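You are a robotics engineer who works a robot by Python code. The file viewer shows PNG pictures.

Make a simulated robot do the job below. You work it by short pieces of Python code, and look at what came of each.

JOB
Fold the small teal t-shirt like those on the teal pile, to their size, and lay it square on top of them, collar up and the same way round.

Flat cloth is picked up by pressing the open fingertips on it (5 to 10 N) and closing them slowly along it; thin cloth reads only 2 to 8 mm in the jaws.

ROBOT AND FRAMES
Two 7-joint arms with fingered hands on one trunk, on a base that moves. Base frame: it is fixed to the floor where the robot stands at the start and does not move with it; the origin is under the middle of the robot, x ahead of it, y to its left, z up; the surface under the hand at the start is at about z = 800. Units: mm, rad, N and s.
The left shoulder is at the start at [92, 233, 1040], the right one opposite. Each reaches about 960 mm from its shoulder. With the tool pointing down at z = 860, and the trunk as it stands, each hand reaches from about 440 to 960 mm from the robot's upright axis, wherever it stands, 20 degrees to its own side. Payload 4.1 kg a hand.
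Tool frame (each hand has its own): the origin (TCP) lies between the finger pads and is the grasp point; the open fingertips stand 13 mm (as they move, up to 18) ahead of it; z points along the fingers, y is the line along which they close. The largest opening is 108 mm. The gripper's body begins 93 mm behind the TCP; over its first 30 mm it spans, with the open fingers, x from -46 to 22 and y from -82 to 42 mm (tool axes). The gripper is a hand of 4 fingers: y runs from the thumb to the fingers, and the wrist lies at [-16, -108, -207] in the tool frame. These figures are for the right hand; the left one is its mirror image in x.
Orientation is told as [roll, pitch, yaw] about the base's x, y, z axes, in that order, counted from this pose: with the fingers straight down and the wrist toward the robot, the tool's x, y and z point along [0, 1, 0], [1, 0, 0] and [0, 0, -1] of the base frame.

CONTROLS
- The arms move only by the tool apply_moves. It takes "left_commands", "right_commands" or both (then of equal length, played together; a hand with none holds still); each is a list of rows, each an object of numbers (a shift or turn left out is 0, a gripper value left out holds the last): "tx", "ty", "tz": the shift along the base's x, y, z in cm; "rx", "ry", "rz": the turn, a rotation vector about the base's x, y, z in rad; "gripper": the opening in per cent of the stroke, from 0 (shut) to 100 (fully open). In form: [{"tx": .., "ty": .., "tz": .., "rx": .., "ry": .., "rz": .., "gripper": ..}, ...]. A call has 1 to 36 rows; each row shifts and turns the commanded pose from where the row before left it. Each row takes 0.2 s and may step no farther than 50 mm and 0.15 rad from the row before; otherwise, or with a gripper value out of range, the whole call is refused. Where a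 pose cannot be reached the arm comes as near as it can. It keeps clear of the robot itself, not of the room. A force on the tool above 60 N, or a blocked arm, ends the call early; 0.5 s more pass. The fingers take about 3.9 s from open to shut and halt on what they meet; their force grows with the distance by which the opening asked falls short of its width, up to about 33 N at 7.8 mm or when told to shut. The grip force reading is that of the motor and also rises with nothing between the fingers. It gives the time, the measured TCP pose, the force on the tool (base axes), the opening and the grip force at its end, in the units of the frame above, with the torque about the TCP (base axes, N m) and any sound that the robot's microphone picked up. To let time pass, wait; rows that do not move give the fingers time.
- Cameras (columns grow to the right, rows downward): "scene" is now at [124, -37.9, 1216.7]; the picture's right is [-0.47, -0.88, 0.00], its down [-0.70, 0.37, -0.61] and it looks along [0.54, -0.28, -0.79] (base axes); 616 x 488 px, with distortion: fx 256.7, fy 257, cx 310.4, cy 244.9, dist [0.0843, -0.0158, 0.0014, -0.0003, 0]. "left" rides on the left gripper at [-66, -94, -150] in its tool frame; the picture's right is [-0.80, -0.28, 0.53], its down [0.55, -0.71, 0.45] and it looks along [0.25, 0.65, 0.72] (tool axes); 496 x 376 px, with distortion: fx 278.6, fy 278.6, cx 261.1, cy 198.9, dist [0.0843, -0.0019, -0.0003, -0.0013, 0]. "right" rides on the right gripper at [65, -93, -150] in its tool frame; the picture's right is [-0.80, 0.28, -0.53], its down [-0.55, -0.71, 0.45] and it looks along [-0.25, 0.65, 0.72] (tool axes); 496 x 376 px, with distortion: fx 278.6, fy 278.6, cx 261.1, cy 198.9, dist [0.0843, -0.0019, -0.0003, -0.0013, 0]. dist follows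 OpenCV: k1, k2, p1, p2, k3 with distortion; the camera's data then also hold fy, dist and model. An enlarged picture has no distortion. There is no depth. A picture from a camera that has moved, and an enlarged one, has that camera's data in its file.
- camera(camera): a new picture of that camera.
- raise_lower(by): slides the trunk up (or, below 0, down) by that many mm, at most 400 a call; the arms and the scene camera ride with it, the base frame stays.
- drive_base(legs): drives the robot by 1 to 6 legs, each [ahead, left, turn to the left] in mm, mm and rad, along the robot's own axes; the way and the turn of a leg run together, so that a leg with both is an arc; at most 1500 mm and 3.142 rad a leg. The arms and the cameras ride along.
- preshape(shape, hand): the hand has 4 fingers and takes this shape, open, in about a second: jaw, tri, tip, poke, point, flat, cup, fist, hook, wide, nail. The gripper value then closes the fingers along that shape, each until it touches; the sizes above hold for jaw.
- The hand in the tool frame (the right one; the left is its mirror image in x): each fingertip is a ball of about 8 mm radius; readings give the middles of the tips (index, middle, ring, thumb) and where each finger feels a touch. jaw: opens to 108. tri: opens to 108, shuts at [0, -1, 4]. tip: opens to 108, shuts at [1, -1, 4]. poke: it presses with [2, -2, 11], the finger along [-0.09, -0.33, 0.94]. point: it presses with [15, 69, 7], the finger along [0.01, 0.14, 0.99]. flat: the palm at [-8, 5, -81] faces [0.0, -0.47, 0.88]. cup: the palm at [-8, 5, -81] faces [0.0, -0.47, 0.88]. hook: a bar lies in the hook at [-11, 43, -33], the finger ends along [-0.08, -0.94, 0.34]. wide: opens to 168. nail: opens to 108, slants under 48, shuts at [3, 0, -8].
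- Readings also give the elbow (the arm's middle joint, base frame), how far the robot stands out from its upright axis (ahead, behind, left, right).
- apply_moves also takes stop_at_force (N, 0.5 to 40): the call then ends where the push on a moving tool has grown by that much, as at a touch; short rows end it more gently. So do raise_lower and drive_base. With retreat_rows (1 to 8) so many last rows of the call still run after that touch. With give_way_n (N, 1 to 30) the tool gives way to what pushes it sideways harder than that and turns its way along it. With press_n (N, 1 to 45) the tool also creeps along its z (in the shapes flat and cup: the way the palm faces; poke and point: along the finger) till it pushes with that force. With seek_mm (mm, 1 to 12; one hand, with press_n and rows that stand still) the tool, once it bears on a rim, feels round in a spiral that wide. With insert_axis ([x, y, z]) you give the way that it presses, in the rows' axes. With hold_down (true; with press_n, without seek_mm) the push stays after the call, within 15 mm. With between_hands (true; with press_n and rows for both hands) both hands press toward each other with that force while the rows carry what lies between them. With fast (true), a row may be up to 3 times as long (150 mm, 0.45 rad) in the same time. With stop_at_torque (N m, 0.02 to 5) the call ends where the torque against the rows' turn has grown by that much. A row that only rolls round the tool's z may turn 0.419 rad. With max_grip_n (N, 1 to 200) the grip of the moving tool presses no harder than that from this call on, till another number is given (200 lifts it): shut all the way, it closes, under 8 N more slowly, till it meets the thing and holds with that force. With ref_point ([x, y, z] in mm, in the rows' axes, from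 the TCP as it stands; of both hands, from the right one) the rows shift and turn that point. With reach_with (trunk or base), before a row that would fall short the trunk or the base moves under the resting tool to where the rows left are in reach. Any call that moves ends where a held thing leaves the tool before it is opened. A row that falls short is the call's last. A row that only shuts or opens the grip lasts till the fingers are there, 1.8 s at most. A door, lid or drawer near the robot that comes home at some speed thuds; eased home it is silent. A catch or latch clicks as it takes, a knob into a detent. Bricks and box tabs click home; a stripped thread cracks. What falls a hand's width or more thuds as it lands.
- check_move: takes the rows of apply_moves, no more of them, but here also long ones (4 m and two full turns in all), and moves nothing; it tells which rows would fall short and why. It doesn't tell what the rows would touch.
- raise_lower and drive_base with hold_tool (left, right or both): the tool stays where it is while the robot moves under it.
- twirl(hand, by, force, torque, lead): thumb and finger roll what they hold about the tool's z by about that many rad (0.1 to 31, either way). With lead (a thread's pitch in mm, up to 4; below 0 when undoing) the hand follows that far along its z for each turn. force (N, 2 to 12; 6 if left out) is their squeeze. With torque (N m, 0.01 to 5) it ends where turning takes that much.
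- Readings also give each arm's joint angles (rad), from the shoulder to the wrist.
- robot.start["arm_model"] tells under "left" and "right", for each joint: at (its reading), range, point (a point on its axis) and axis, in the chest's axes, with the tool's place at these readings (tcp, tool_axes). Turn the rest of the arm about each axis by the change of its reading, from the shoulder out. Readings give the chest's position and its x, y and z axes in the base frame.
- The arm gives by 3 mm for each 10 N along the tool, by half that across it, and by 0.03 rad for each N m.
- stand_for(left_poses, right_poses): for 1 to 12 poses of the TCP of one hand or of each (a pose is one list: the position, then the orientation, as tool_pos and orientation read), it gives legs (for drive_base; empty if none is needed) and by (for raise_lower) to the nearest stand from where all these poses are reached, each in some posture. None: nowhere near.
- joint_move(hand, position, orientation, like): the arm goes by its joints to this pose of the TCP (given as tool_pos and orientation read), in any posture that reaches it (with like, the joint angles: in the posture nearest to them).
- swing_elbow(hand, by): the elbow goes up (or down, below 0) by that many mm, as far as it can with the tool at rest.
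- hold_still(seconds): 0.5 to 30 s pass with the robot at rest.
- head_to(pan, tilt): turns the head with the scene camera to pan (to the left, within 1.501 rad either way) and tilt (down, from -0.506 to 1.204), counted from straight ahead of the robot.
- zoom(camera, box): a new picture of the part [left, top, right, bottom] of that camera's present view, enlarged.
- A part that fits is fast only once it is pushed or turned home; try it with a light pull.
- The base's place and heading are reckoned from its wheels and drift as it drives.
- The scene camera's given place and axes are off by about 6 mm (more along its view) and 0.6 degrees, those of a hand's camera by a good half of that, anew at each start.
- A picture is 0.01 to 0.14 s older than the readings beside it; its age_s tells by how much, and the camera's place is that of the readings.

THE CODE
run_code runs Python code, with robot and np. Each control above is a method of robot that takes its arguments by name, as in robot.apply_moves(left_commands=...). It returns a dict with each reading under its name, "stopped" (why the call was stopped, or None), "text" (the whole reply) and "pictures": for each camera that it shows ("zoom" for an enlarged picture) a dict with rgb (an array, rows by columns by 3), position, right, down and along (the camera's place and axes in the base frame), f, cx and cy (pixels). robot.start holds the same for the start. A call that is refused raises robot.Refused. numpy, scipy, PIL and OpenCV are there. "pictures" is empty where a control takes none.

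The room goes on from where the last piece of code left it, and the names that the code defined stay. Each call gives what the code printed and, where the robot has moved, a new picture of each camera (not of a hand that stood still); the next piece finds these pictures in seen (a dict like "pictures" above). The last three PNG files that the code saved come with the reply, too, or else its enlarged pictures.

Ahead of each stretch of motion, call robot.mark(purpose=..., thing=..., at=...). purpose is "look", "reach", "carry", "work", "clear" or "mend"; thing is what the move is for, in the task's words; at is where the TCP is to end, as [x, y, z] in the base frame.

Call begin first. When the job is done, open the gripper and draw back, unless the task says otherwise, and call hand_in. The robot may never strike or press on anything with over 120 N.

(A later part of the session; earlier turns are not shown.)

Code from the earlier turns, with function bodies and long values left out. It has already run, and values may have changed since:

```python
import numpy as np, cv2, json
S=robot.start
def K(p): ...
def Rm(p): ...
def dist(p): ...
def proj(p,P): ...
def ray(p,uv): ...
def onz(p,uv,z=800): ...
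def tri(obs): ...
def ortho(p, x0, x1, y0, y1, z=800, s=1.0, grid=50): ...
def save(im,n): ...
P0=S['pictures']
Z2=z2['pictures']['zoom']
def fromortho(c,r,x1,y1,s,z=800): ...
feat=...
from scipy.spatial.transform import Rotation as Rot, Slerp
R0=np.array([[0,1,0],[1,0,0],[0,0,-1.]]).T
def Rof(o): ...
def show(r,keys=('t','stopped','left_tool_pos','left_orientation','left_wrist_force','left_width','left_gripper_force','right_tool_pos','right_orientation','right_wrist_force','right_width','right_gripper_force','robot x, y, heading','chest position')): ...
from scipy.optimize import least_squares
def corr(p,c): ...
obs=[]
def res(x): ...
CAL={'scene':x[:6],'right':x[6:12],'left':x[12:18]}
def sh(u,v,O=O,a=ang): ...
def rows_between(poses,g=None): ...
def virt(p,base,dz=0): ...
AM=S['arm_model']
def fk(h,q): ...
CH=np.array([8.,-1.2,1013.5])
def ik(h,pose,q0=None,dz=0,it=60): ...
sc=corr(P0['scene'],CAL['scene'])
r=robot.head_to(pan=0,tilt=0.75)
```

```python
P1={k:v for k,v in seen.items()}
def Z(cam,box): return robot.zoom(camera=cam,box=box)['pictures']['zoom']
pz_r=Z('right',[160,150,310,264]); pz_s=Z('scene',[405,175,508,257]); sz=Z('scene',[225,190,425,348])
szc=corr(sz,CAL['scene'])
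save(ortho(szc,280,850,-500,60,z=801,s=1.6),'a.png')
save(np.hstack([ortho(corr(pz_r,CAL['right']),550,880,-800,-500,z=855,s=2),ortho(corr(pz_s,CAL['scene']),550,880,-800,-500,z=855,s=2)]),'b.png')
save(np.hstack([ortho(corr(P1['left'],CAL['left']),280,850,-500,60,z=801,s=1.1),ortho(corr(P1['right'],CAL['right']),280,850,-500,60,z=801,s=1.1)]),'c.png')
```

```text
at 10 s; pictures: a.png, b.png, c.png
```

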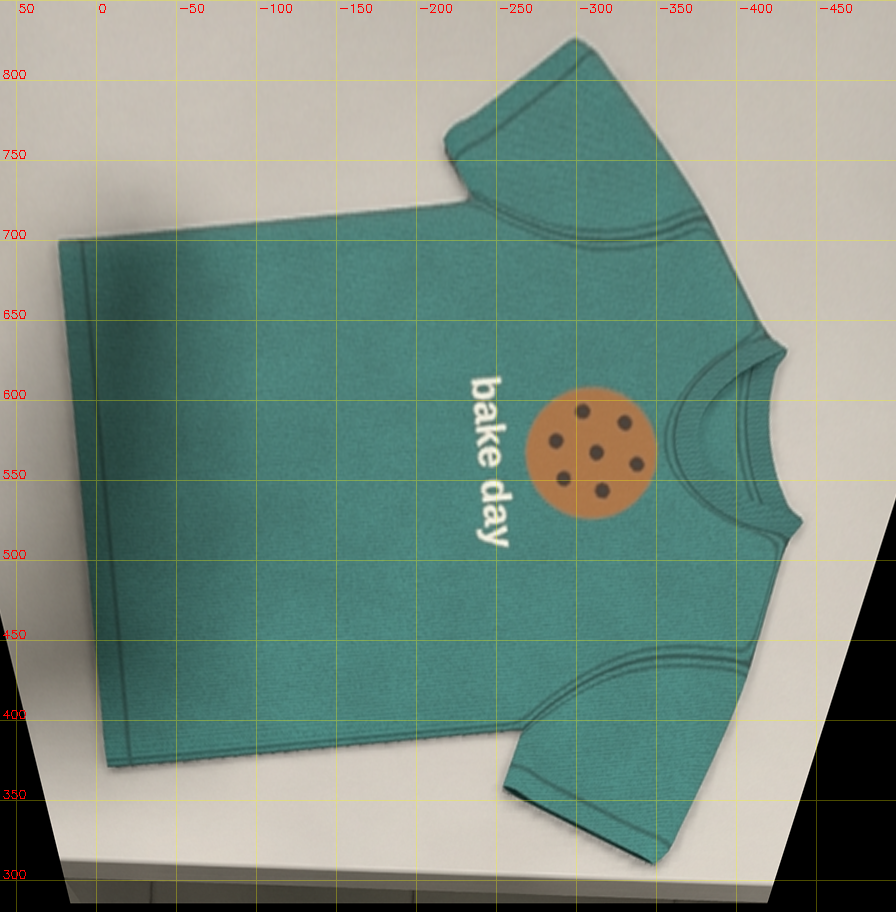

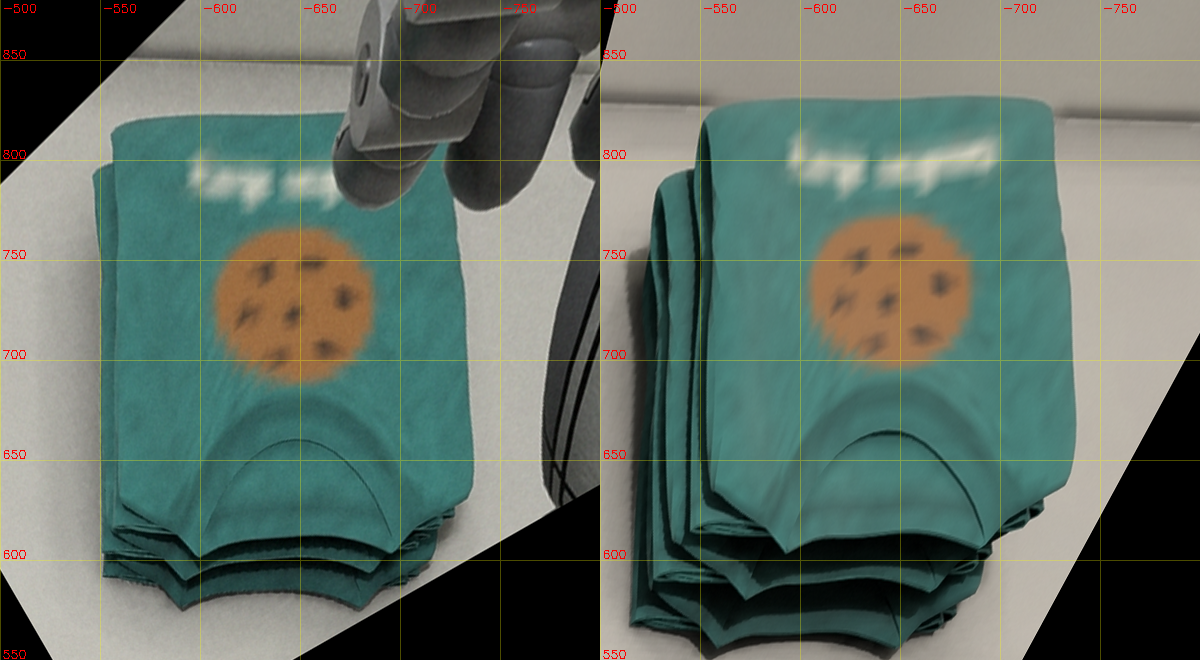

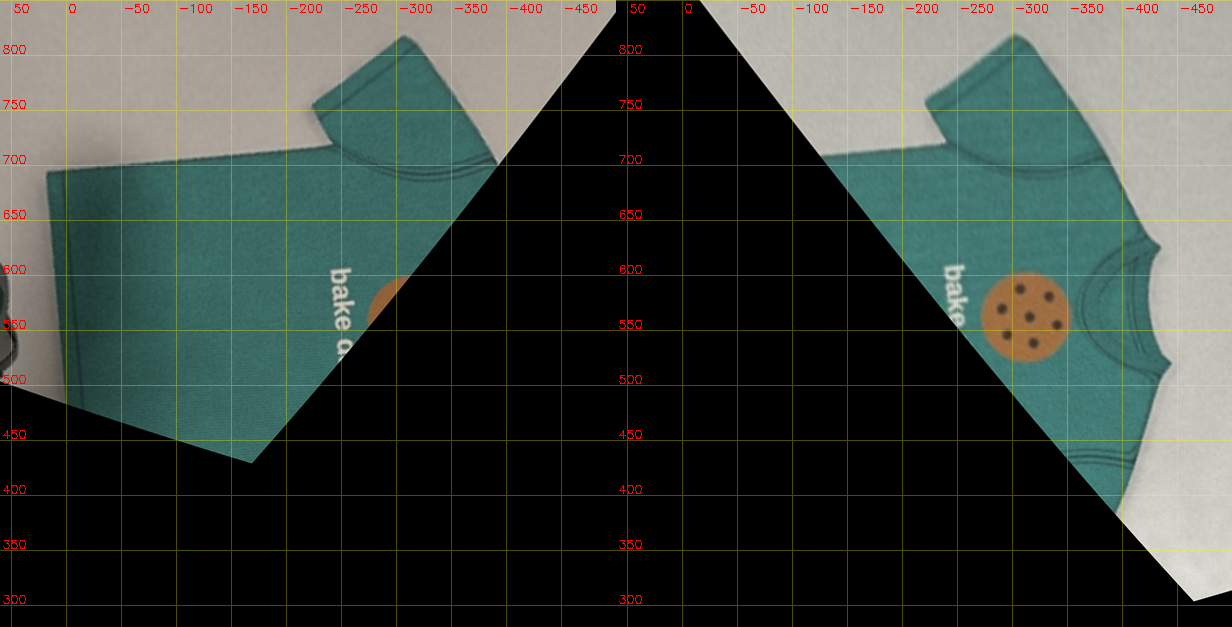

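```python
def fo(p,n,c,r,x1,y1,s,z): return (n,p,proj(corr(p,CAL[n]),fromortho(c,r,x1,y1,s,z))[0])
ob1={k:[fo(sz,'scene',*v,850,60,1.6,801)] for k,v in dict(hemF=(59,241),hemN=(107,767),cookie=(597,452),collarF=(787,350),collarN=(802,522),pitF=(469,202)).items()}
for k,v in dict(hemF=(47,172),pitF=(333,146)).items(): ob1[k].append(fo(P1['left'],'left',*v,850,60,1.1,801))
for k,v in dict(cookie=(413,317),collarF=(545,246),collarN=(555,363),pitF=(331,143)).items(): ob1[k].append(fo(P1['right'],'right',*v,850,60,1.1,801))
ob0={k:o for k,o in zip(list(feat)+['hemF'],obs[:5])}; ob0['hemN']=[('scene',Z2,np.array([160.,438]))]
pob=[[fo(pz_r,'right',*a,880,-500,2,855),fo(pz_s,'scene',b[0]-600,b[1],880,-500,2,855)] for a,b in (((199,556),(787,552)),((391,551),(981,547)),((293,315),(887,301)),((344,297),(941,285)))]
names=list(ob1)
def res2(x):
    C={'scene':x[:6],'right':x[6:12],'left':x[12:18]}; zt=x[18]; od=x[19:22]
    r=list(x[:3]/4)+list(x[3:6]/.007)+list(x[6:9]/2.2)+list(x[9:12]/.004)+list(x[12:15]/2.2)+list(x[15:18]/.004)+[(zt-802)/4,od[0]/2,od[1]/2,od[2]/.003]
    for i,k in enumerate(names):
        X=x[22+2*i:24+2*i]
        for n,p,uv in ob1[k]: r+=list((onz(corr(p,C[n]),uv,zt)[:2]-X)/1.2)
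        for n,p,uv in ob0[k]:
            A=onz(corr(p,C[n]),uv,zt)[:2]; r+=list((A+od[:2]+od[2]*np.array([-A[1],A[0]])-X)/1.2)
    for o in pob:
        X,e=tri([(corr(p,C[n]),uv) for n,p,uv in o]); r+=list(np.ravel([proj(corr(p,C[n]),X)[0]-uv for n,p,uv in o])/2.5)
    return np.array(r)
x0=np.r_[np.zeros(18),802,0,0,0,np.ravel([onz(ob1[k][0][1],ob1[k][0][2])[:2] for k in names])]
sol=least_squares(res2,x0,x_scale='jac'); x=sol.x
CAL={'scene':x[:6],'right':x[6:12],'left':x[12:18]}
print(np.round(x[:22],4),np.round(sol.fun[22:],1))
W={k:x[22+2*i:24+2*i] for i,k in enumerate(names)}; print(W)
for o in pob: print(tri([(corr(p,CAL[n]),uv) for n,p,uv in o]))
O=(W['hemF']+W['hemN'])/2; d=(W['collarF']+W['collarN'])/2-O; ang=np.arctan2(d[0],-d[1]); print(O,np.degrees(ang),np.linalg.norm(d),np.linalg.norm(W['hemF']-W['hemN']))
def sh(u,v,O=O,a=ang): return O+u*np.array([np.sin(a),-np.cos(a)])+v*np.array([np.cos(a),np.sin(a)])
st=r
def pose(h,s=None):
    s=s or st; return np.r_[s[h+'_tool_pos'],s[h+'_orientation']]
L=[[*sh(22,-89),815,0,0,ang],[*sh(22,40),990,0,0,ang],[*sh(22,-110),1160,0,0,ang],[*sh(22,220),820,0,0,ang]]
Rr=[[*sh(392,-89),815,0,0,ang],[*sh(392,40),990,0,0,ang],[*sh(392,-110),1160,0,0,ang],[*sh(392,220),820,0,0,ang]]
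print(np.round(L),np.round(Rr))
print(robot.check_move(left_commands=rows_between([pose('left')]+L),right_commands=rows_between([pose('right')]+Rr))['text'])
```

```text
[-6.030000e+00  1.398000e-01 -6.506900e+00  1.100000e-03  1.800000e-03
 -7.000000e-04  1.323300e+00  1.578100e+00 -2.077100e+00  3.000000e-04
  8.000000e-04 -8.000000e-04 -7.929000e-01  2.284100e+00  4.513000e-01
  3.700000e-03  3.300000e-03 -5.000000e-04  7.971622e+02  1.324800e+00
  1.090300e+00  1.200000e-03] [ 0.1 -0.2  0.   0.1 -0.7 -0.3  0.6  0.3  0.4  0.7 -0.4 -0.7  0.9 -0.4
 -0.8  0.5 -0.  -0.3 -0.   0.2  0.5 -0.4  0.1 -0.4 -0.5  0.2 -0.1  0.6
  0.   0.   0.2  0.  -0.5 -0.3  0.3  0.2 -0.5  2.2 -0.4 -0.9 -0.  -1.
  0.5 -0.2  0.4 -0.1  0.   0.1 -0.1 -0.1  0.1  0.4 -0.5 -0.3 -0.  -0.2
  0.2  0.2  0.   0.2 -0.2 -0.2]
{'hemF': array([695.45705886,  23.38199612]), 'hemN': array([365.34731944,  -6.00037179]), 'cookie': array([ 561.57063033, -314.31392343]), 'collarF': array([ 625.59216344, -434.17153469]), 'collarN': array([ 518.28972846, -443.9196032 ]), 'pitF': array([ 719.98012894, -237.31784348])}
(array([ 603.33861791, -600.84115901,  847.68926892]), [array([0. , 0.2]), array([-0.2, -0.2])])
(array([ 604.77125064, -698.13019321,  848.84327401]), [array([0.2, 0.9]), array([-1.1, -0.8])])
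(array([ 721.68506474, -646.71085921,  853.08940625]), [array([-0. , -0.6]), array([0.6, 0.6])])
(array([ 728.67131506, -672.26826741,  854.50141152]), [array([0. , 0.6]), array([-0.6, -0.6])])
[530.40218915   8.69081216] 5.300445148029374 449.65913232673375 331.4147908630125
[[ 444.  -21.  815.    0.    0.    0.]
 [ 572.  -10.  990.    0.    0.    0.]
 [ 423.  -23. 1160.    0.    0.    0.]
 [ 751.    7.  820.    0.    0.    0.]] [[ 478. -390.  815.    0.    0.    0.]
 [ 606. -378.  990.    0.    0.    0.]
 [ 457. -392. 1160.    0.    0.    0.]
 [ 786. -361.  820.    0.    0.    0.]]
every row is in reach
left fingertips at the last pose, as now bent (base frame): [[812.0, 5.0, 817.0], [811.0, 24.0, 817.0], [809.0, 42.0, 821.0], [689.0, 10.0, 819.0]]
right fingertips at the last pose, as now bent (base frame): [[844.0, -346.0, 817.0], [847.0, -364.0, 817.0], [849.0, -382.0, 821.0], [724.0, -373.0, 819.0]]
at 10 s; pictures: scene
```

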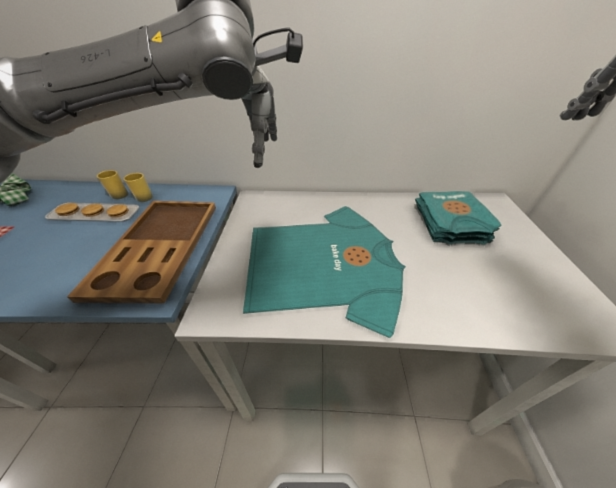

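```python
from scipy.interpolate import PchipInterpolator, CubicSpline
def path(wps,n,ease=True,t=None):
    wps=np.array(wps,float)
    if t is None:
        d=np.linalg.norm(np.diff(wps[:,:3],axis=0),axis=1)+300*np.linalg.norm(np.diff(wps[:,3:6],axis=0),axis=1)+1e-6
        t=np.r_[0,np.cumsum(d)]/d.sum()
    s=np.linspace(0,1,n+1)
    if ease:
        v=np.minimum(1,np.minimum(np.arange(n)+.7,n-np.arange(n)-.3)/3); s=np.r_[0,np.cumsum(v)]/v.sum()
    return PchipInterpolator(t,wps,axis=0)(s)
def mkrows(P,g=None):
    rows=rows_between(list(P))
    if g is not None:
        gs=np.broadcast_to(g,len(rows))
        for r_,gi in zip(rows,gs): r_['gripper']=float(gi)
    return rows
def go(L=None,R=None,n=12,gL=None,gR=None,ease=True,t=None,check=False,**kw):
    global st
    a={}
    if L is not None: a['left_commands']=mkrows(path([pose('left')]+list(L),n,ease,t),gL)
    if R is not None: a['right_commands']=mkrows(path([pose('right')]+list(R),n,ease,t),gR)
    if check: print(robot.check_move(**a)['text'].split('\nleft fingertips')[0].split('\nright fingertips')[0]); return
    st=robot.apply_moves(**a,**kw); show(st); return st
gl=[*sh(22,-89),845,0,0,ang]; gr=[*sh(392,-89),845,0,0,ang]
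robot.mark(purpose='reach',thing='small teal t-shirt, near fold line at hem and shoulder',at=[478,-390,815])
go([[gl[0]+8,gl[1]-6,930,0,0,ang*.8],gl],[[gr[0]-8,gr[1]-20,940,0,0,ang*.8],gr],n=15,gL=45,gR=45)
print(st['left_fingertips'],st['right_fingertips'])
```

```text
t 13.9
stopped None
left_tool_pos [443.2, -20.5, 846.2]
left_orientation [-0.002, -0.002, 0.094]
left_wrist_force [-1.1, -2.2, -1.0]
left_width 48.9
left_gripper_force 0.0
right_tool_pos [477.0, -389.3, 846.3]
right_orientation [-0.003, 0.0, 0.087]
right_wrist_force [2.1, -0.4, 0.3]
right_width 48.3
right_gripper_force 0.1
robot x, y, heading [-119.8, -175.9, 0.003]
chest position [-113.9, -175.7, 1138.6]
[[-8.2, 31.9, 4.6], [10.7, 32.3, 3.7], [27.2, 32.6, -0.1], [3.3, -31.9, 3.9]] [[8.7, 30.4, 3.3], [-9.8, 32.7, 4.0], [-26.8, 33.3, -0.8], [-1.8, -31.9, 2.5]]
at 14 s; pictures: scene, right, left
```

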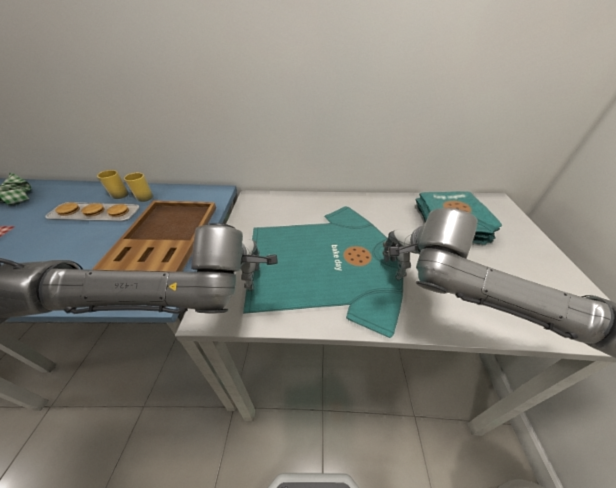

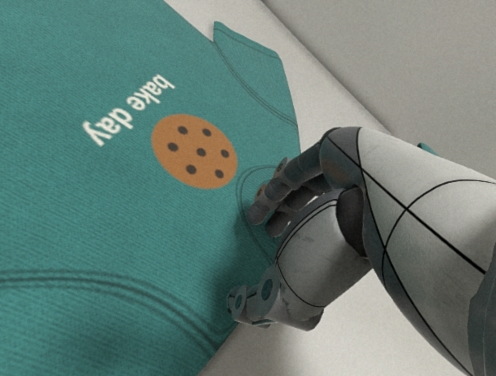

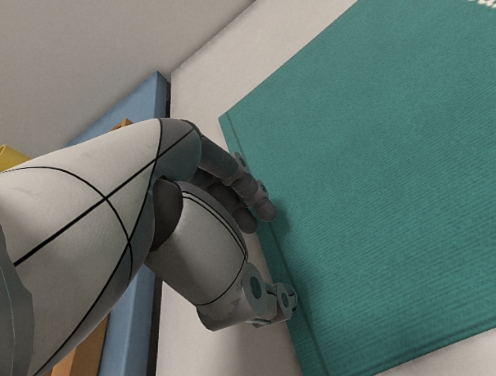

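```python
def tips(h,s=None):
    s=s or st; p=pose(h,s); R=Rof(p[3:]).as_matrix()@R0
    return p[:3]+np.array(s[h+'_fingertips'])@R.T
def mark(im,pts,x1,y1,s,col=(255,0,0),rad=8):
    for q in pts: cv2.circle(im,(int(round((y1-q[1])*s)),int(round((x1-q[0])*s))),int(rad*s),col,1)
    return im
def C(n,src=None): return corr((src or seen)[n],CAL[n])
P2=dict(seen)
a=mark(ortho(C('left'),330,720,-150,60,z=800,s=2),tips('left'),720,60,2)
b=mark(ortho(C('right'),330,720,-480,-230,z=800,s=2),tips('right'),720,-230,2)
for im,y1 in ((a,60),(b,-230)): mark(im,[W[k] for k in W],720,y1,2,(0,0,255),2)
save(np.hstack([a,b]),'a.png')
```

```text
at 14 s; pictures: a.png
```

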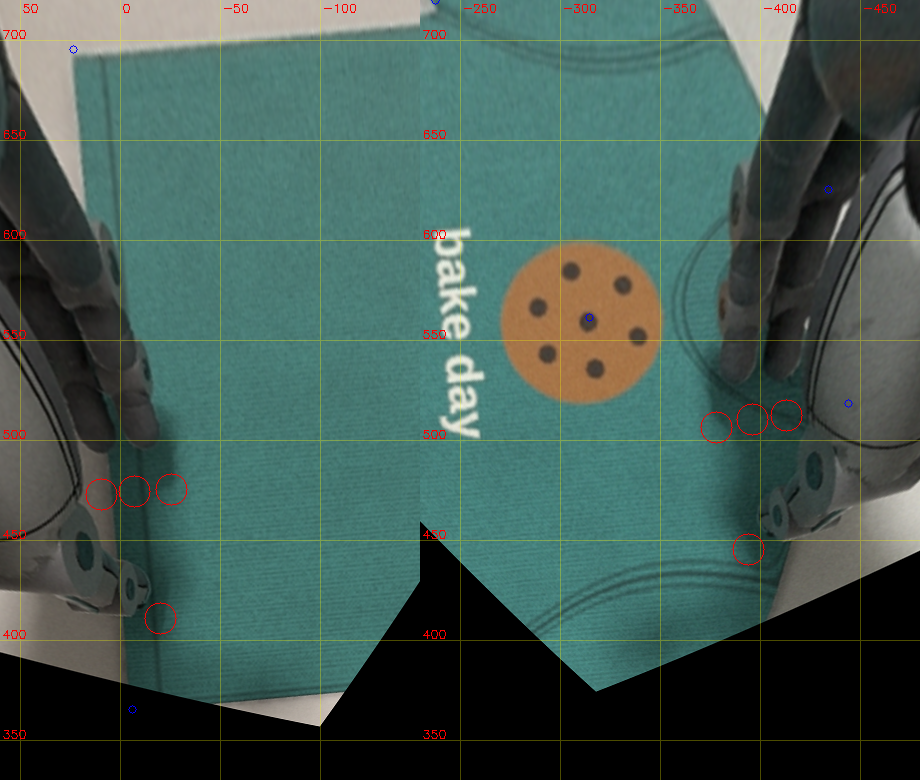

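```python
gl[2]=820; gr[2]=820
go([gl],[gr],n=3,ease=False)
st=robot.apply_moves(left_commands=[{}]*6,right_commands=[{}]*6,press_n=7); print(st['text'])
```

```text
t 15.0
stopped None
left_tool_pos [443.3, -21.4, 819.9]
left_orientation [-0.002, -0.002, 0.094]
left_wrist_force [-0.2, -0.6, -0.5]
left_width 48.9
left_gripper_force 0.0
right_tool_pos [477.5, -389.1, 819.6]
right_orientation [-0.004, 0.002, 0.096]
right_wrist_force [0.6, -0.6, 1.1]
right_width 48.3
right_gripper_force 0.0
robot x, y, heading [-119.8, -175.9, 0.003]
chest position [-113.9, -175.7, 1138.6]
t: 16.7
left_tool_pos: [443.4, -21.1, 814.2]
left_orientation: [-0.003, -0.009, 0.096]
left_wrist_force: [-0.3, -1.9, 9.2]
left_mean force: [-0.33, -1.5, 4.61]
left_moment: [0.21, -0.02, 0.31]
left_width: 46.2
left_gripper_force: 0.2
left_shape: jaw
left_fingertips: [[-9.4, 31.0, 5.1], [10.1, 30.4, 4.7], [27.2, 32.6, -0.1], [3.3, -31.9, 3.9]]
left_joint angles: [0.937, 0.948, -1.328, 2.283, 0.443, -1.517, 1.679]
left_elbow: [236.0, 313.0, 1031.0]
right_tool_pos: [477.0, -389.6, 814.2]
right_orientation: [0.005, 0.0, 0.096]
right_wrist_force: [1.5, 1.0, 4.8]
right_mean force: [1.12, 0.3, 3.06]
right_moment: [-0.15, 0.27, -0.02]
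right_width: 48.6
right_gripper_force: 0.0
right_shape: jaw
right_fingertips: [[8.5, 31.6, 3.6], [-9.8, 32.7, 4.0], [-26.8, 33.3, -0.8], [-1.8, -31.9, 2.5]]
right_joint angles: [0.621, 0.937, -0.874, 2.182, 0.504, -1.374, 1.112]
right_elbow: [168.0, -687.0, 966.0]
left joints allow a turn about the tool's z of: [1.396, -1.222]
right joints allow a turn about the tool's z of: [1.745, -4.189]
trunk travel left (down, up): [-645.0, 295.0]
robot x, y, heading: [-119.8, -175.8, 0.003]
stands out: [670.0, 290.0, 560.0, 590.0]
chest position: [-114.9, -175.6, 1138.7]
chest axes: [[1.0, -0.0018, -0.0029], [0.0018, 1.0, 0.0002], [0.0029, -0.0002, 1.0]]
head pan, tilt: [-0.002, 0.752]
stops so far: 1
at 17 s; pictures: scene, right, left
```

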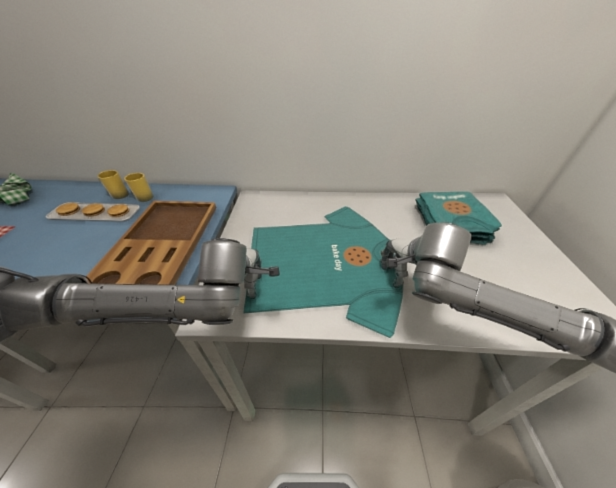

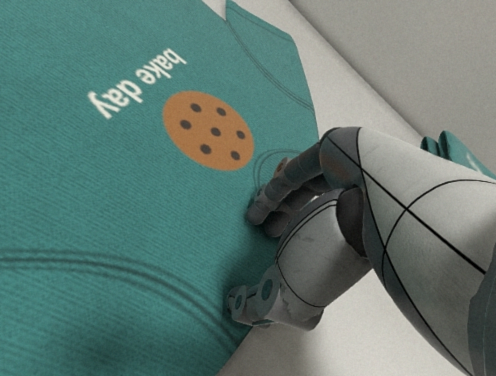

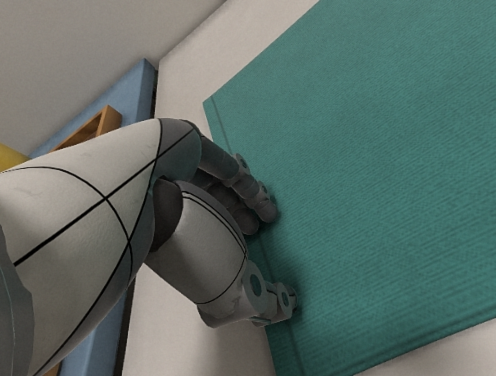

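```python
gs=[45,45,40,35,30,25,20,15,10,5,0,0,0]
rows=[{'gripper':g} for g in gs]
st=robot.apply_moves(left_commands=rows,right_commands=rows,press_n=7); show(st); print(st['left_fingertips'],st['right_fingertips']); print([l for l in st['text'].split('\n') if 'touch' in l])
zl_=Z('left',[190,150,390,340]); zr_=Z('right',[140,150,340,340])
```

```text
t 22.4
stopped None
left_tool_pos [443.1, -22.1, 813.4]
left_orientation [-0.005, -0.009, 0.092]
left_wrist_force [0.0, -1.6, 7.5]
left_width 5.7
left_gripper_force 32.6
right_tool_pos [477.0, -389.1, 813.5]
right_orientation [0.007, -0.004, 0.096]
right_wrist_force [-1.2, 2.6, 7.0]
right_width 2.7
right_gripper_force 32.7
robot x, y, heading [-119.8, -175.9, 0.003]
chest position [-115.6, -175.6, 1138.7]
[[-7.7, 13.6, 4.1], [9.8, 8.5, 3.6], [27.0, 7.9, 0.0], [-2.7, -2.0, -0.3]] [[8.3, 10.0, 3.9], [-11.2, 5.7, 2.2], [-27.0, 5.4, 1.1], [1.6, -2.0, 0.2]]
[]
at 23 s; pictures: scene, right, left, 036_zoom.png, 037_zoom.png
```

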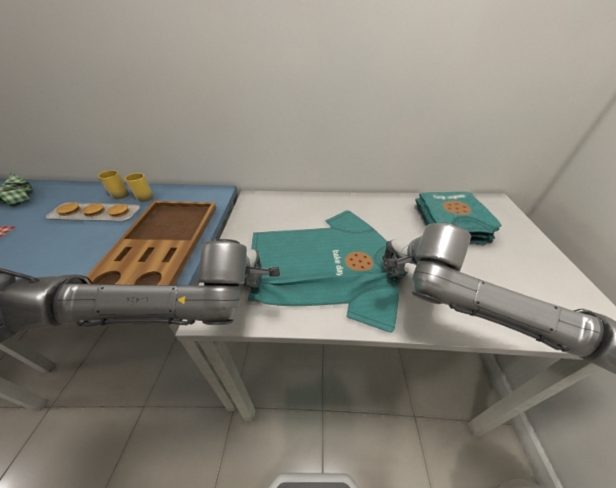

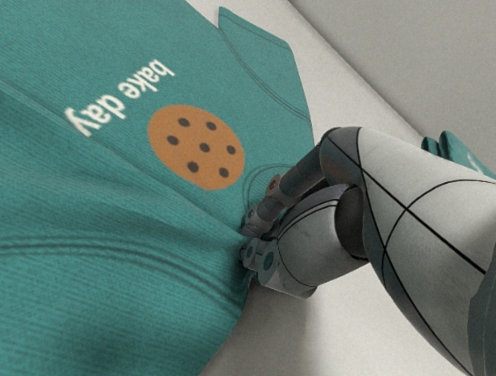

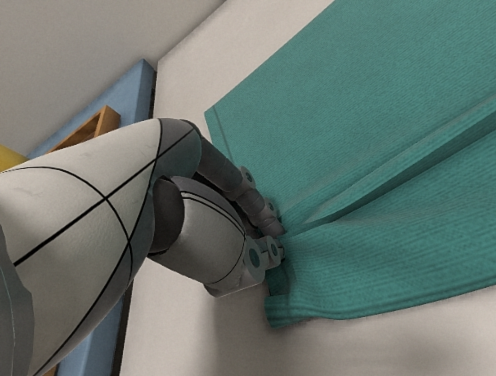

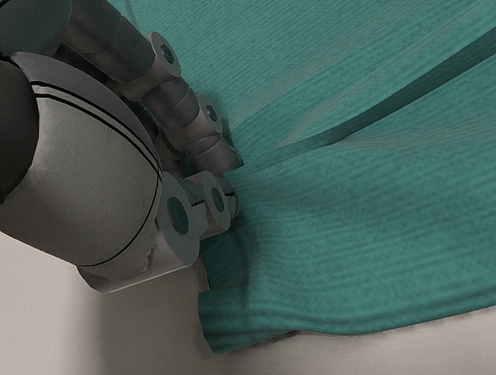

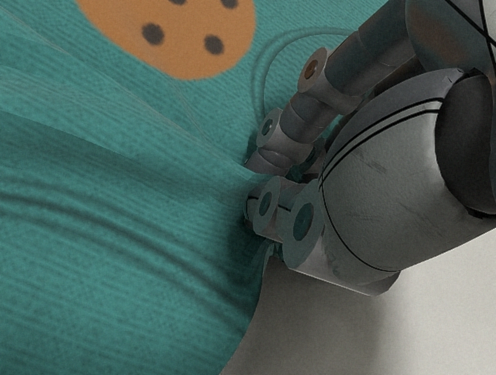

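```python
robot.mark(purpose='work',thing='small teal t-shirt: lift at the first fold line',at=[530,-385,990])
pl,pr=pose('left'),pose('right')
d=np.r_[45*np.cos(ang),45*np.sin(ang),175,0,0,0]
pl[3:]=[0,0,ang];pr[3:]=[0,0,ang]
go([pl+d],[pr+d],n=10)
P3=dict(seen)
z_=Z('scene',[200,150,440,340])
```

```text
t 25.1
stopped None
left_tool_pos [488.1, -16.8, 984.2]
left_orientation [0.005, 0.01, 0.093]
left_wrist_force [-0.8, -1.7, -1.6]
left_width 4.5
left_gripper_force 33.5
right_tool_pos [522.9, -385.4, 984.7]
right_orientation [-0.003, 0.004, 0.096]
right_wrist_force [-0.4, 0.4, -0.6]
right_width 1.5
right_gripper_force 33.0
robot x, y, heading [-119.8, -175.9, 0.003]
chest position [-113.3, -175.8, 1138.1]
at 25 s; pictures: scene, right, left, 040_zoom.png
```

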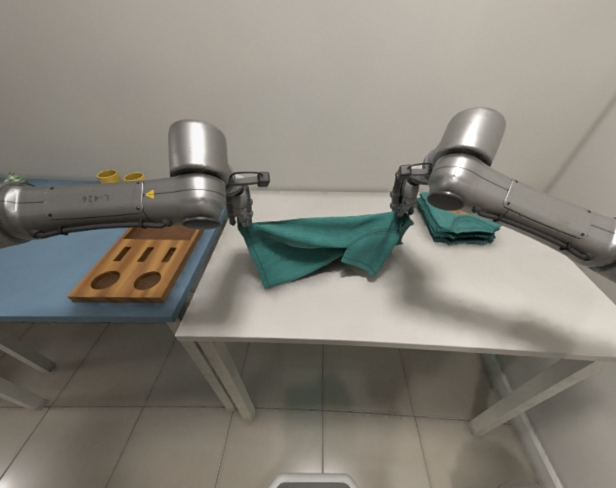

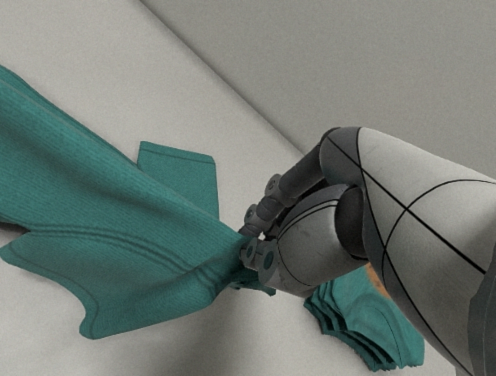

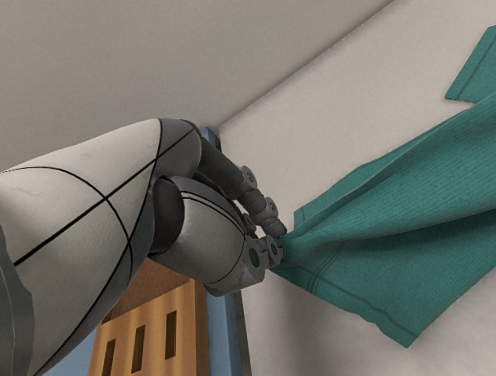

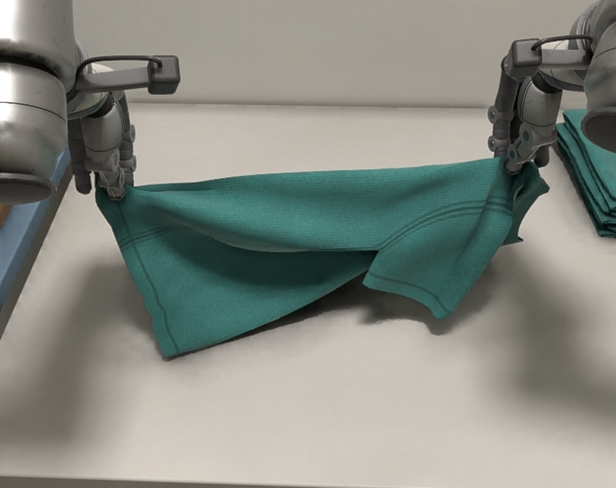

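```python
robot.mark(purpose='mend',thing='small teal t-shirt: set the hem down to regrip it at the side seam',at=[605,-6,826])
pl,pr=pose('left'),pose('right'); pl[3:]=[0,0,ang];pr[3:]=[0,0,ang]
def off(p,f,z,s=0): 
    q=np.array(p,float); q[:2]+=f*np.array([np.cos(ang),np.sin(ang)])+s*np.array([np.sin(ang),-np.cos(ang)]); q[2]=z; return q
go([off(pl,15,930),off(pl,70,858),off(pl,120,826)],[off(pr,15,930),off(pr,70,865),off(pr,120,840)],n=11,t=[0,.3,.7,1])
z_=Z('scene',[200,170,440,360])
```

```text
t 28.2
stopped None
left_tool_pos [607.8, -6.1, 825.7]
left_orientation [-0.002, 0.002, 0.091]
left_wrist_force [-2.1, -1.8, 1.1]
left_width 4.2
left_gripper_force 32.9
right_tool_pos [641.8, -373.9, 839.5]
right_orientation [-0.003, -0.002, 0.089]
right_wrist_force [-1.1, 1.7, 1.2]
right_width 1.5
right_gripper_force 32.8
robot x, y, heading [-119.9, -175.9, 0.003]
chest position [-112.7, -175.5, 1139.3]
at 28 s; pictures: scene, right, left, 043_zoom.png
```

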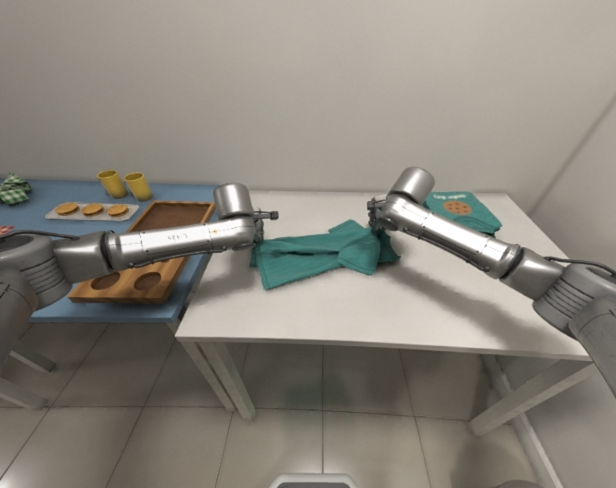

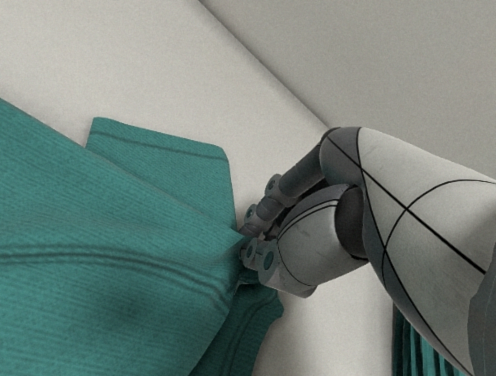

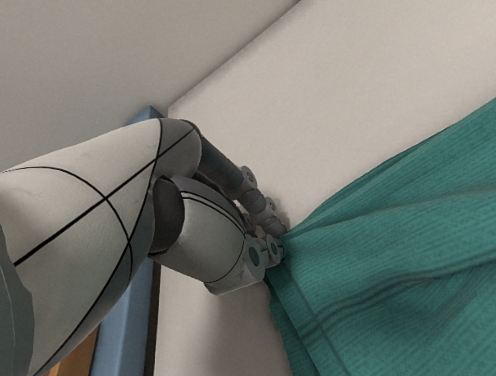

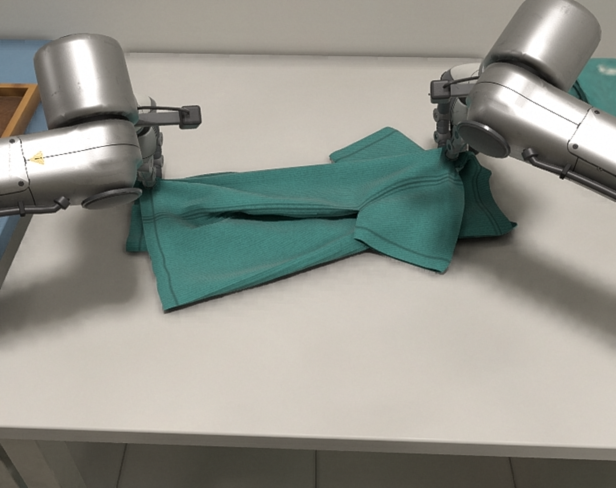

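```python
zs=Z('scene',[225,215,328,297]); 
zsc=corr(zs,CAL['scene'])
a=ortho(zsc,430,660,-180,40,z=808,s=2.6); b=ortho(C('left'),430,660,-180,40,z=808,s=2.6)
save(np.hstack([a,b]),'a.png'); save(zs['rgb'],'b.png')
```

```text
at 32 s; pictures: a.png, b.png
```

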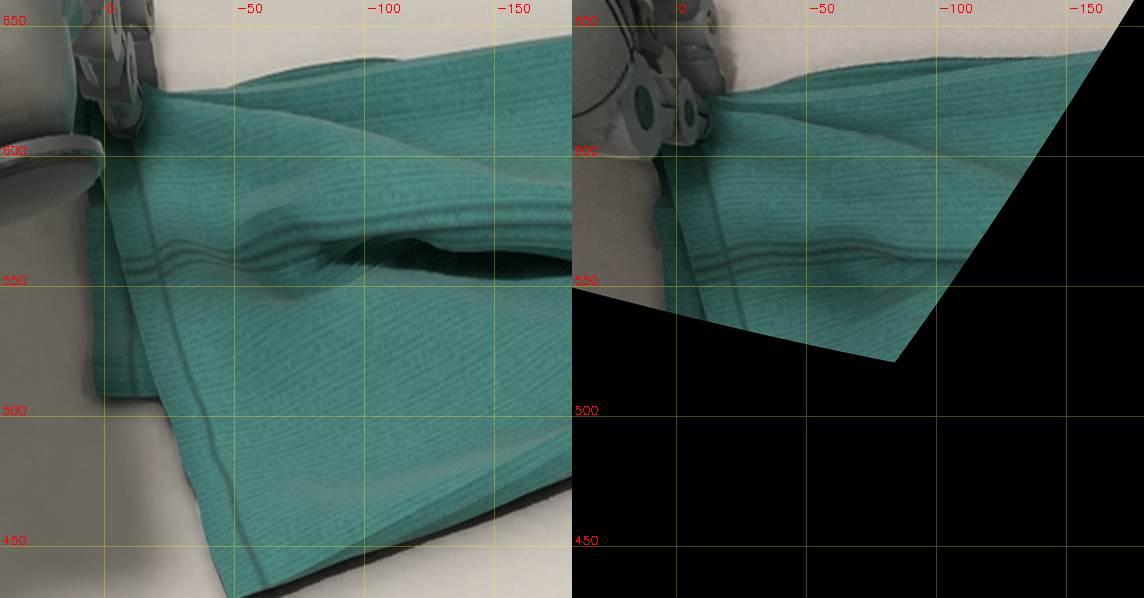

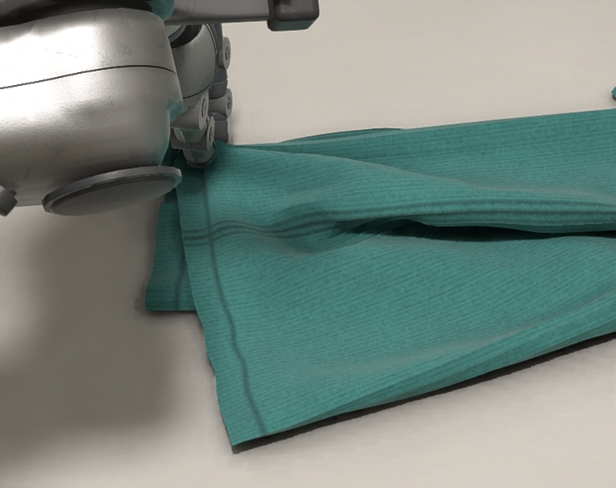

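```python
robot.mark(purpose='mend',thing='small teal t-shirt: regrip the hem at the side seam',at=[559,-28,816])
st=robot.apply_moves(left_commands=[{'gripper':20},{'gripper':38,'tz':0.6}])
go([[598,-10,852,0,0,ang],[559,-28,845,0,0,.12]],None,n=5,gL=38)
zs=Z('scene',[225,215,328,297]); zsc=corr(zs,CAL['scene']); lc=corr(robot.camera(camera='left')['pictures']['left'],CAL['left'])
a=mark(ortho(zsc,430,660,-180,40,z=808,s=2.6),tips('left'),660,40,2.6); b=mark(ortho(lc,430,660,-180,40,z=808,s=2.6),tips('left'),660,40,2.6)
save(np.hstack([a,b]),'a.png')
```

```text
t 34.8
stopped None
left_tool_pos [558.6, -27.4, 844.8]
left_orientation [0.005, -0.003, 0.117]
left_wrist_force [1.9, 0.5, 0.4]
left_width 39.9
left_gripper_force 0.1
right_tool_pos [641.7, -374.2, 839.5]
right_orientation [-0.003, -0.002, 0.087]
right_wrist_force [-0.8, 1.8, 1.3]
right_width 1.5
right_gripper_force 32.6
robot x, y, heading [-119.8, -175.9, 0.003]
chest position [-112.8, -175.5, 1138.5]
at 35 s; pictures: scene, left, a.png
```

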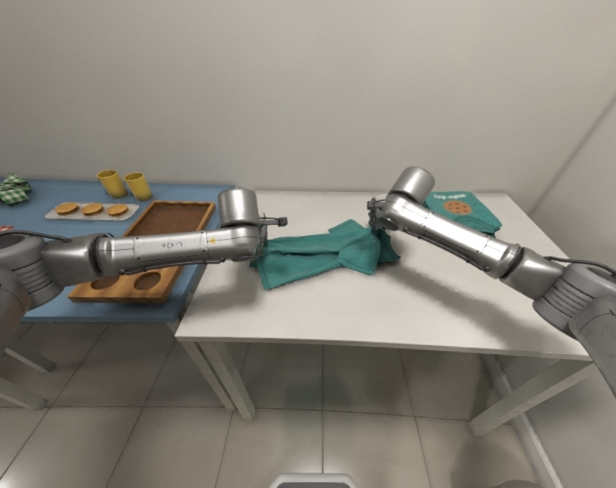

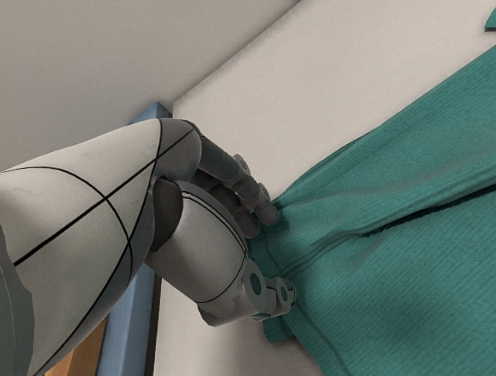

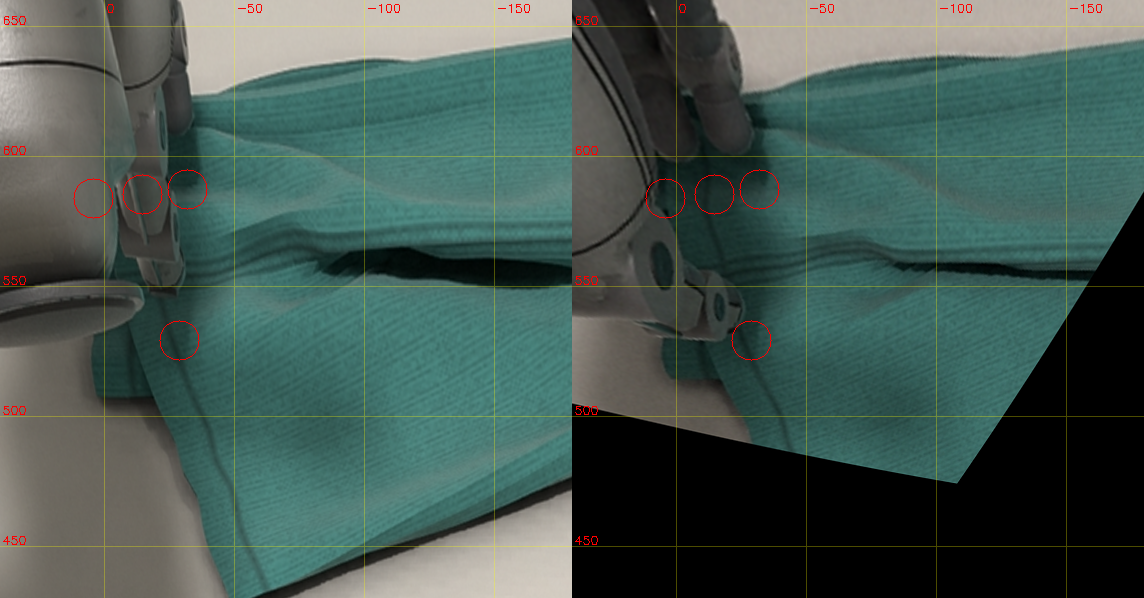

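```python
def pinch(hands,g0,n_wait=4,f=7,step=5):
    global st
    gs=[g0]*n_wait+list(np.arange(g0-step,0,-step))+[0,0,0]
    rows=[{'gripper':float(g)} for g in gs]
    st=robot.apply_moves(**{h+'_commands':rows for h in hands},press_n=f); show(st)
    for h in hands: print(h,st[h+'_fingertips'])
go([[557,-30,821,0,0,.12]],None,n=3,ease=False)
pinch(['left'],38,n_wait=6,f=6)
z_=Z('left',[190,150,390,340])
```

```text
t 36.0
stopped None
left_tool_pos [557.4, -30.5, 821.3]
left_orientation [-0.004, 0.0, 0.126]
left_wrist_force [-0.8, -1.1, 2.3]
left_width 39.9
left_gripper_force 0.1
right_tool_pos [641.6, -374.2, 839.4]
right_orientation [-0.003, -0.002, 0.087]
right_wrist_force [-0.7, 1.8, 1.3]
right_width 1.5
right_gripper_force 33.1
robot x, y, heading [-119.8, -175.9, 0.003]
chest position [-112.8, -175.5, 1138.5]
t 40.8
stopped None
left_tool_pos [557.6, -32.0, 815.1]
left_orientation [-0.007, -0.004, 0.124]
left_wrist_force [-1.3, -2.5, 5.4]
left_width 4.5
left_gripper_force 33.3
right_tool_pos [641.9, -374.5, 839.8]
right_orientation [-0.003, -0.002, 0.087]
right_wrist_force [-0.5, 1.3, 0.8]
right_width 1.5
right_gripper_force 33.1
robot x, y, heading [-119.8, -175.9, 0.003]
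chest position [-113.7, -175.9, 1138.5]
left [[-12.7, 10.9, 3.2], [10.9, 9.9, 2.6], [27.4, 6.8, 0.0], [-3.1, 0.2, -0.8]]
at 41 s; pictures: scene, left, 053_zoom.png
```

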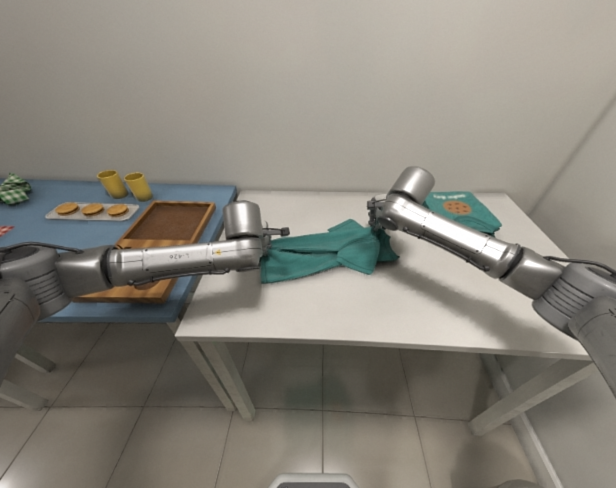

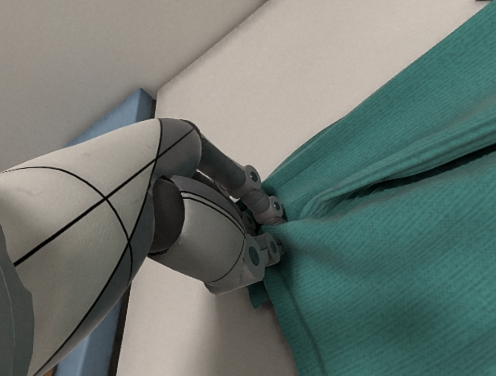

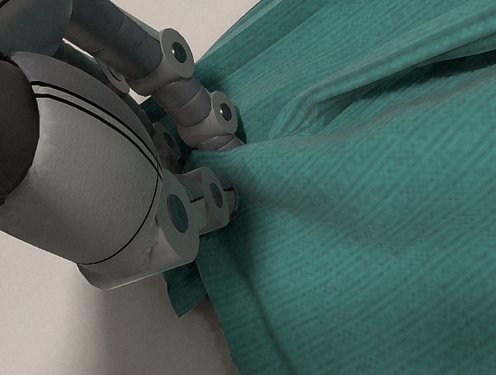

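```python
show(st)
def fr(O2,a):
    O2=np.array(O2,float)
    return lambda u,w,z,yaw=None,pitch=0: np.r_[O2+u*np.array([np.sin(a),-np.cos(a)])+w*np.array([np.cos(a),np.sin(a)]),z,0,pitch,a if yaw is None else yaw]
def chk(L=None,R=None):
    a={}
    if L is not None: a['left_commands']=rows_between([pose('left')]+list(L))
    if R is not None: a['right_commands']=rows_between([pose('right')]+list(R))
    t=robot.check_move(**a)['text']; print('\n'.join(l for l in t.split('\n') if 'fingertips at' not in l))
for deg,O2 in ((30,(520,-10)),(35,(505,-15)),(40,(490,-20))):
    a=np.radians(deg);F=fr(O2,a)
    L=[F(22,-200,1225,a-.17),F(22,-165,1119),F(22,-50,1005),F(22,66,890),F(22,15,822,a,-.5),F(22,-160,815)]
    R=[F(392,-270,1146,a-.17),F(392,-165,1040),F(392,-50,926),F(392,66,818),F(392,66,818),F(320,-235,815)]
    print(deg,np.round(np.array(L)[:,:3]).tolist(),np.round(np.array(R)[:,:3]).tolist()); chk(L,R)
```

```text
t 40.8
stopped None
left_tool_pos [557.6, -32.0, 815.1]
left_orientation [-0.007, -0.004, 0.124]
left_wrist_force [-1.3, -2.5, 5.4]
left_width 4.5
left_gripper_force 33.3
right_tool_pos [641.9, -374.5, 839.8]
right_orientation [-0.003, -0.002, 0.087]
right_wrist_force [-0.5, 1.3, 0.8]
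right_width 1.5
right_gripper_force 33.1
robot x, y, heading [-119.8, -175.9, 0.003]
chest position [-113.7, -175.9, 1138.5]
30 [[358.0, -129.0, 1225.0], [388.0, -112.0, 1119.0], [488.0, -54.0, 1005.0], [588.0, 4.0, 890.0], [544.0, -22.0, 822.0], [392.0, -109.0, 815.0]] [[482.0, -484.0, 1146.0], [573.0, -432.0, 1040.0], [673.0, -374.0, 926.0], [773.0, -316.0, 818.0], [773.0, -316.0, 818.0], [476.0, -405.0, 815.0]]
every row is in reach
35 [[354.0, -148.0, 1225.0], [382.0, -128.0, 1119.0], [477.0, -62.0, 1005.0], [572.0, 5.0, 890.0], [530.0, -24.0, 822.0], [387.0, -125.0, 815.0]] [[509.0, -491.0, 1146.0], [595.0, -431.0, 1040.0], [689.0, -365.0, 926.0], [784.0, -298.0, 818.0], [784.0, -298.0, 818.0], [496.0, -412.0, 815.0]]
right hand would fall short: row 4, 5 (row 4: the arm is stretched; short by 20.0 mm and 0.0 rad; another posture of the arm reaches the last pose; with reach_with the robot looks for a place from which the rows are in reach)
40 [[351.0, -165.0, 1225.0], [378.0, -143.0, 1119.0], [466.0, -69.0, 1005.0], [555.0, 6.0, 890.0], [516.0, -27.0, 822.0], [382.0, -140.0, 815.0]] [[535.0, -494.0, 1146.0], [616.0, -426.0, 1040.0], [704.0, -352.0, 926.0], [793.0, -278.0, 818.0], [793.0, -278.0, 818.0], [516.0, -416.0, 815.0]]
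right hand would fall short: row 4, 5 (row 4: the arm is stretched; short by 46.0 mm and 0.0 rad; another posture of the arm reaches the last pose; with reach_with the robot looks for a place from which the rows are in reach)
at 42 s; pictures: scene
```

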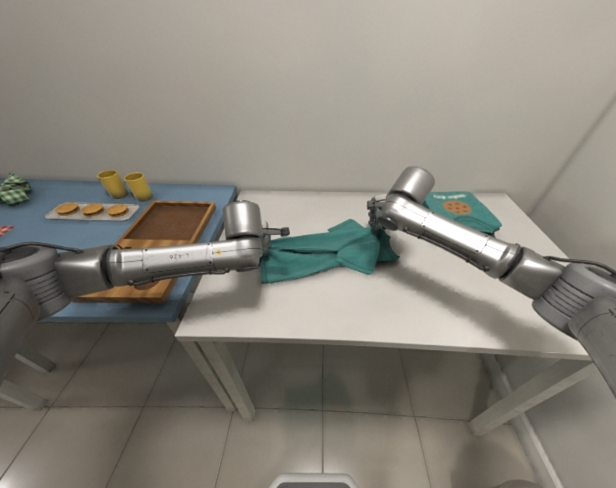

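```python
a2=np.radians(30); O2=np.array([520.,-10]); F=fr(O2,a2)
robot.mark(purpose='work',thing='small teal t-shirt: lift it to turn it over',at=[482,-484,1150])
L=[[530,-42,960,0,0,.15],[430,-100,1150,0,0,.28],F(30,-200,1229,a2-.17)]
R=[[620,-392,935,0,0,.12],[540,-448,1085,0,0,.27],F(392,-270,1150,a2-.17)]
PL=path([pose('left')]+L,20,t=[0,.3,.75,1]);PR=path([pose('right')]+R,20,t=[0,.3,.75,1]); print(np.round(np.linalg.norm(PL[:,:3]-PR[:,:3],axis=1)))
go(L,R,n=20,t=[0,.3,.75,1])
```

```text
[354. 354. 355. 356. 357. 359. 361. 363. 365. 366. 367. 368. 368. 369.
 370. 372. 373. 375. 376. 377. 377.]
t 46.3
stopped None
left_tool_pos [361.6, -136.2, 1226.8]
left_orientation [0.005, 0.002, 0.347]
left_wrist_force [0.6, -3.0, 0.1]
left_width 2.7
left_gripper_force 32.7
right_tool_pos [482.5, -484.4, 1150.5]
right_orientation [0.003, 0.003, 0.358]
right_wrist_force [1.0, 3.0, 1.2]
right_width 1.5
right_gripper_force 32.3
robot x, y, heading [-119.8, -175.9, 0.003]
chest position [-114.0, -176.8, 1138.7]
at 46 s; pictures: scene, right, left
```

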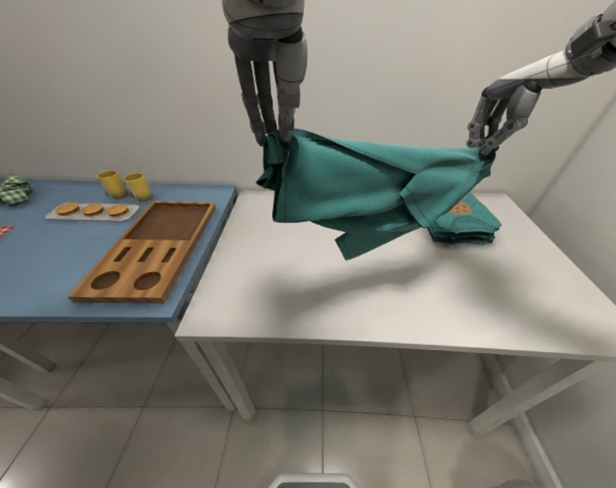

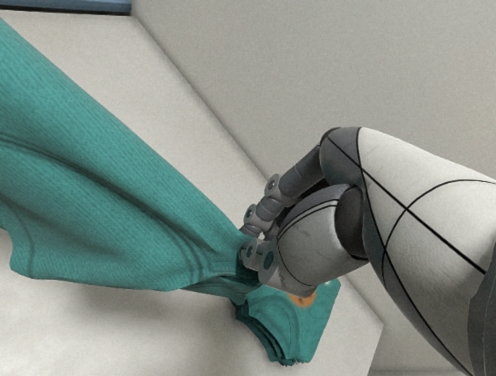

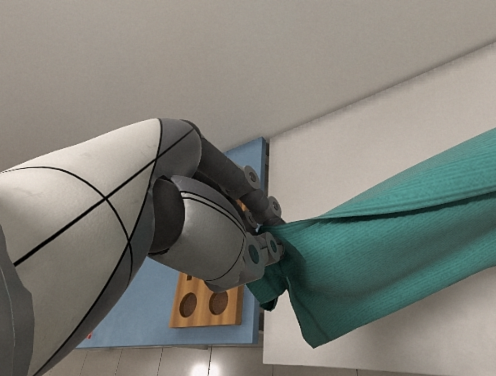

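```python
z1_=Z('scene',[225,110,365,240]); z2_=Z('left',[200,180,400,360]); z3_=Z('scene',[240,100,510,290])
```

```text
at 47 s; pictures: 061_zoom.png, 062_zoom.png, 063_zoom.png
```

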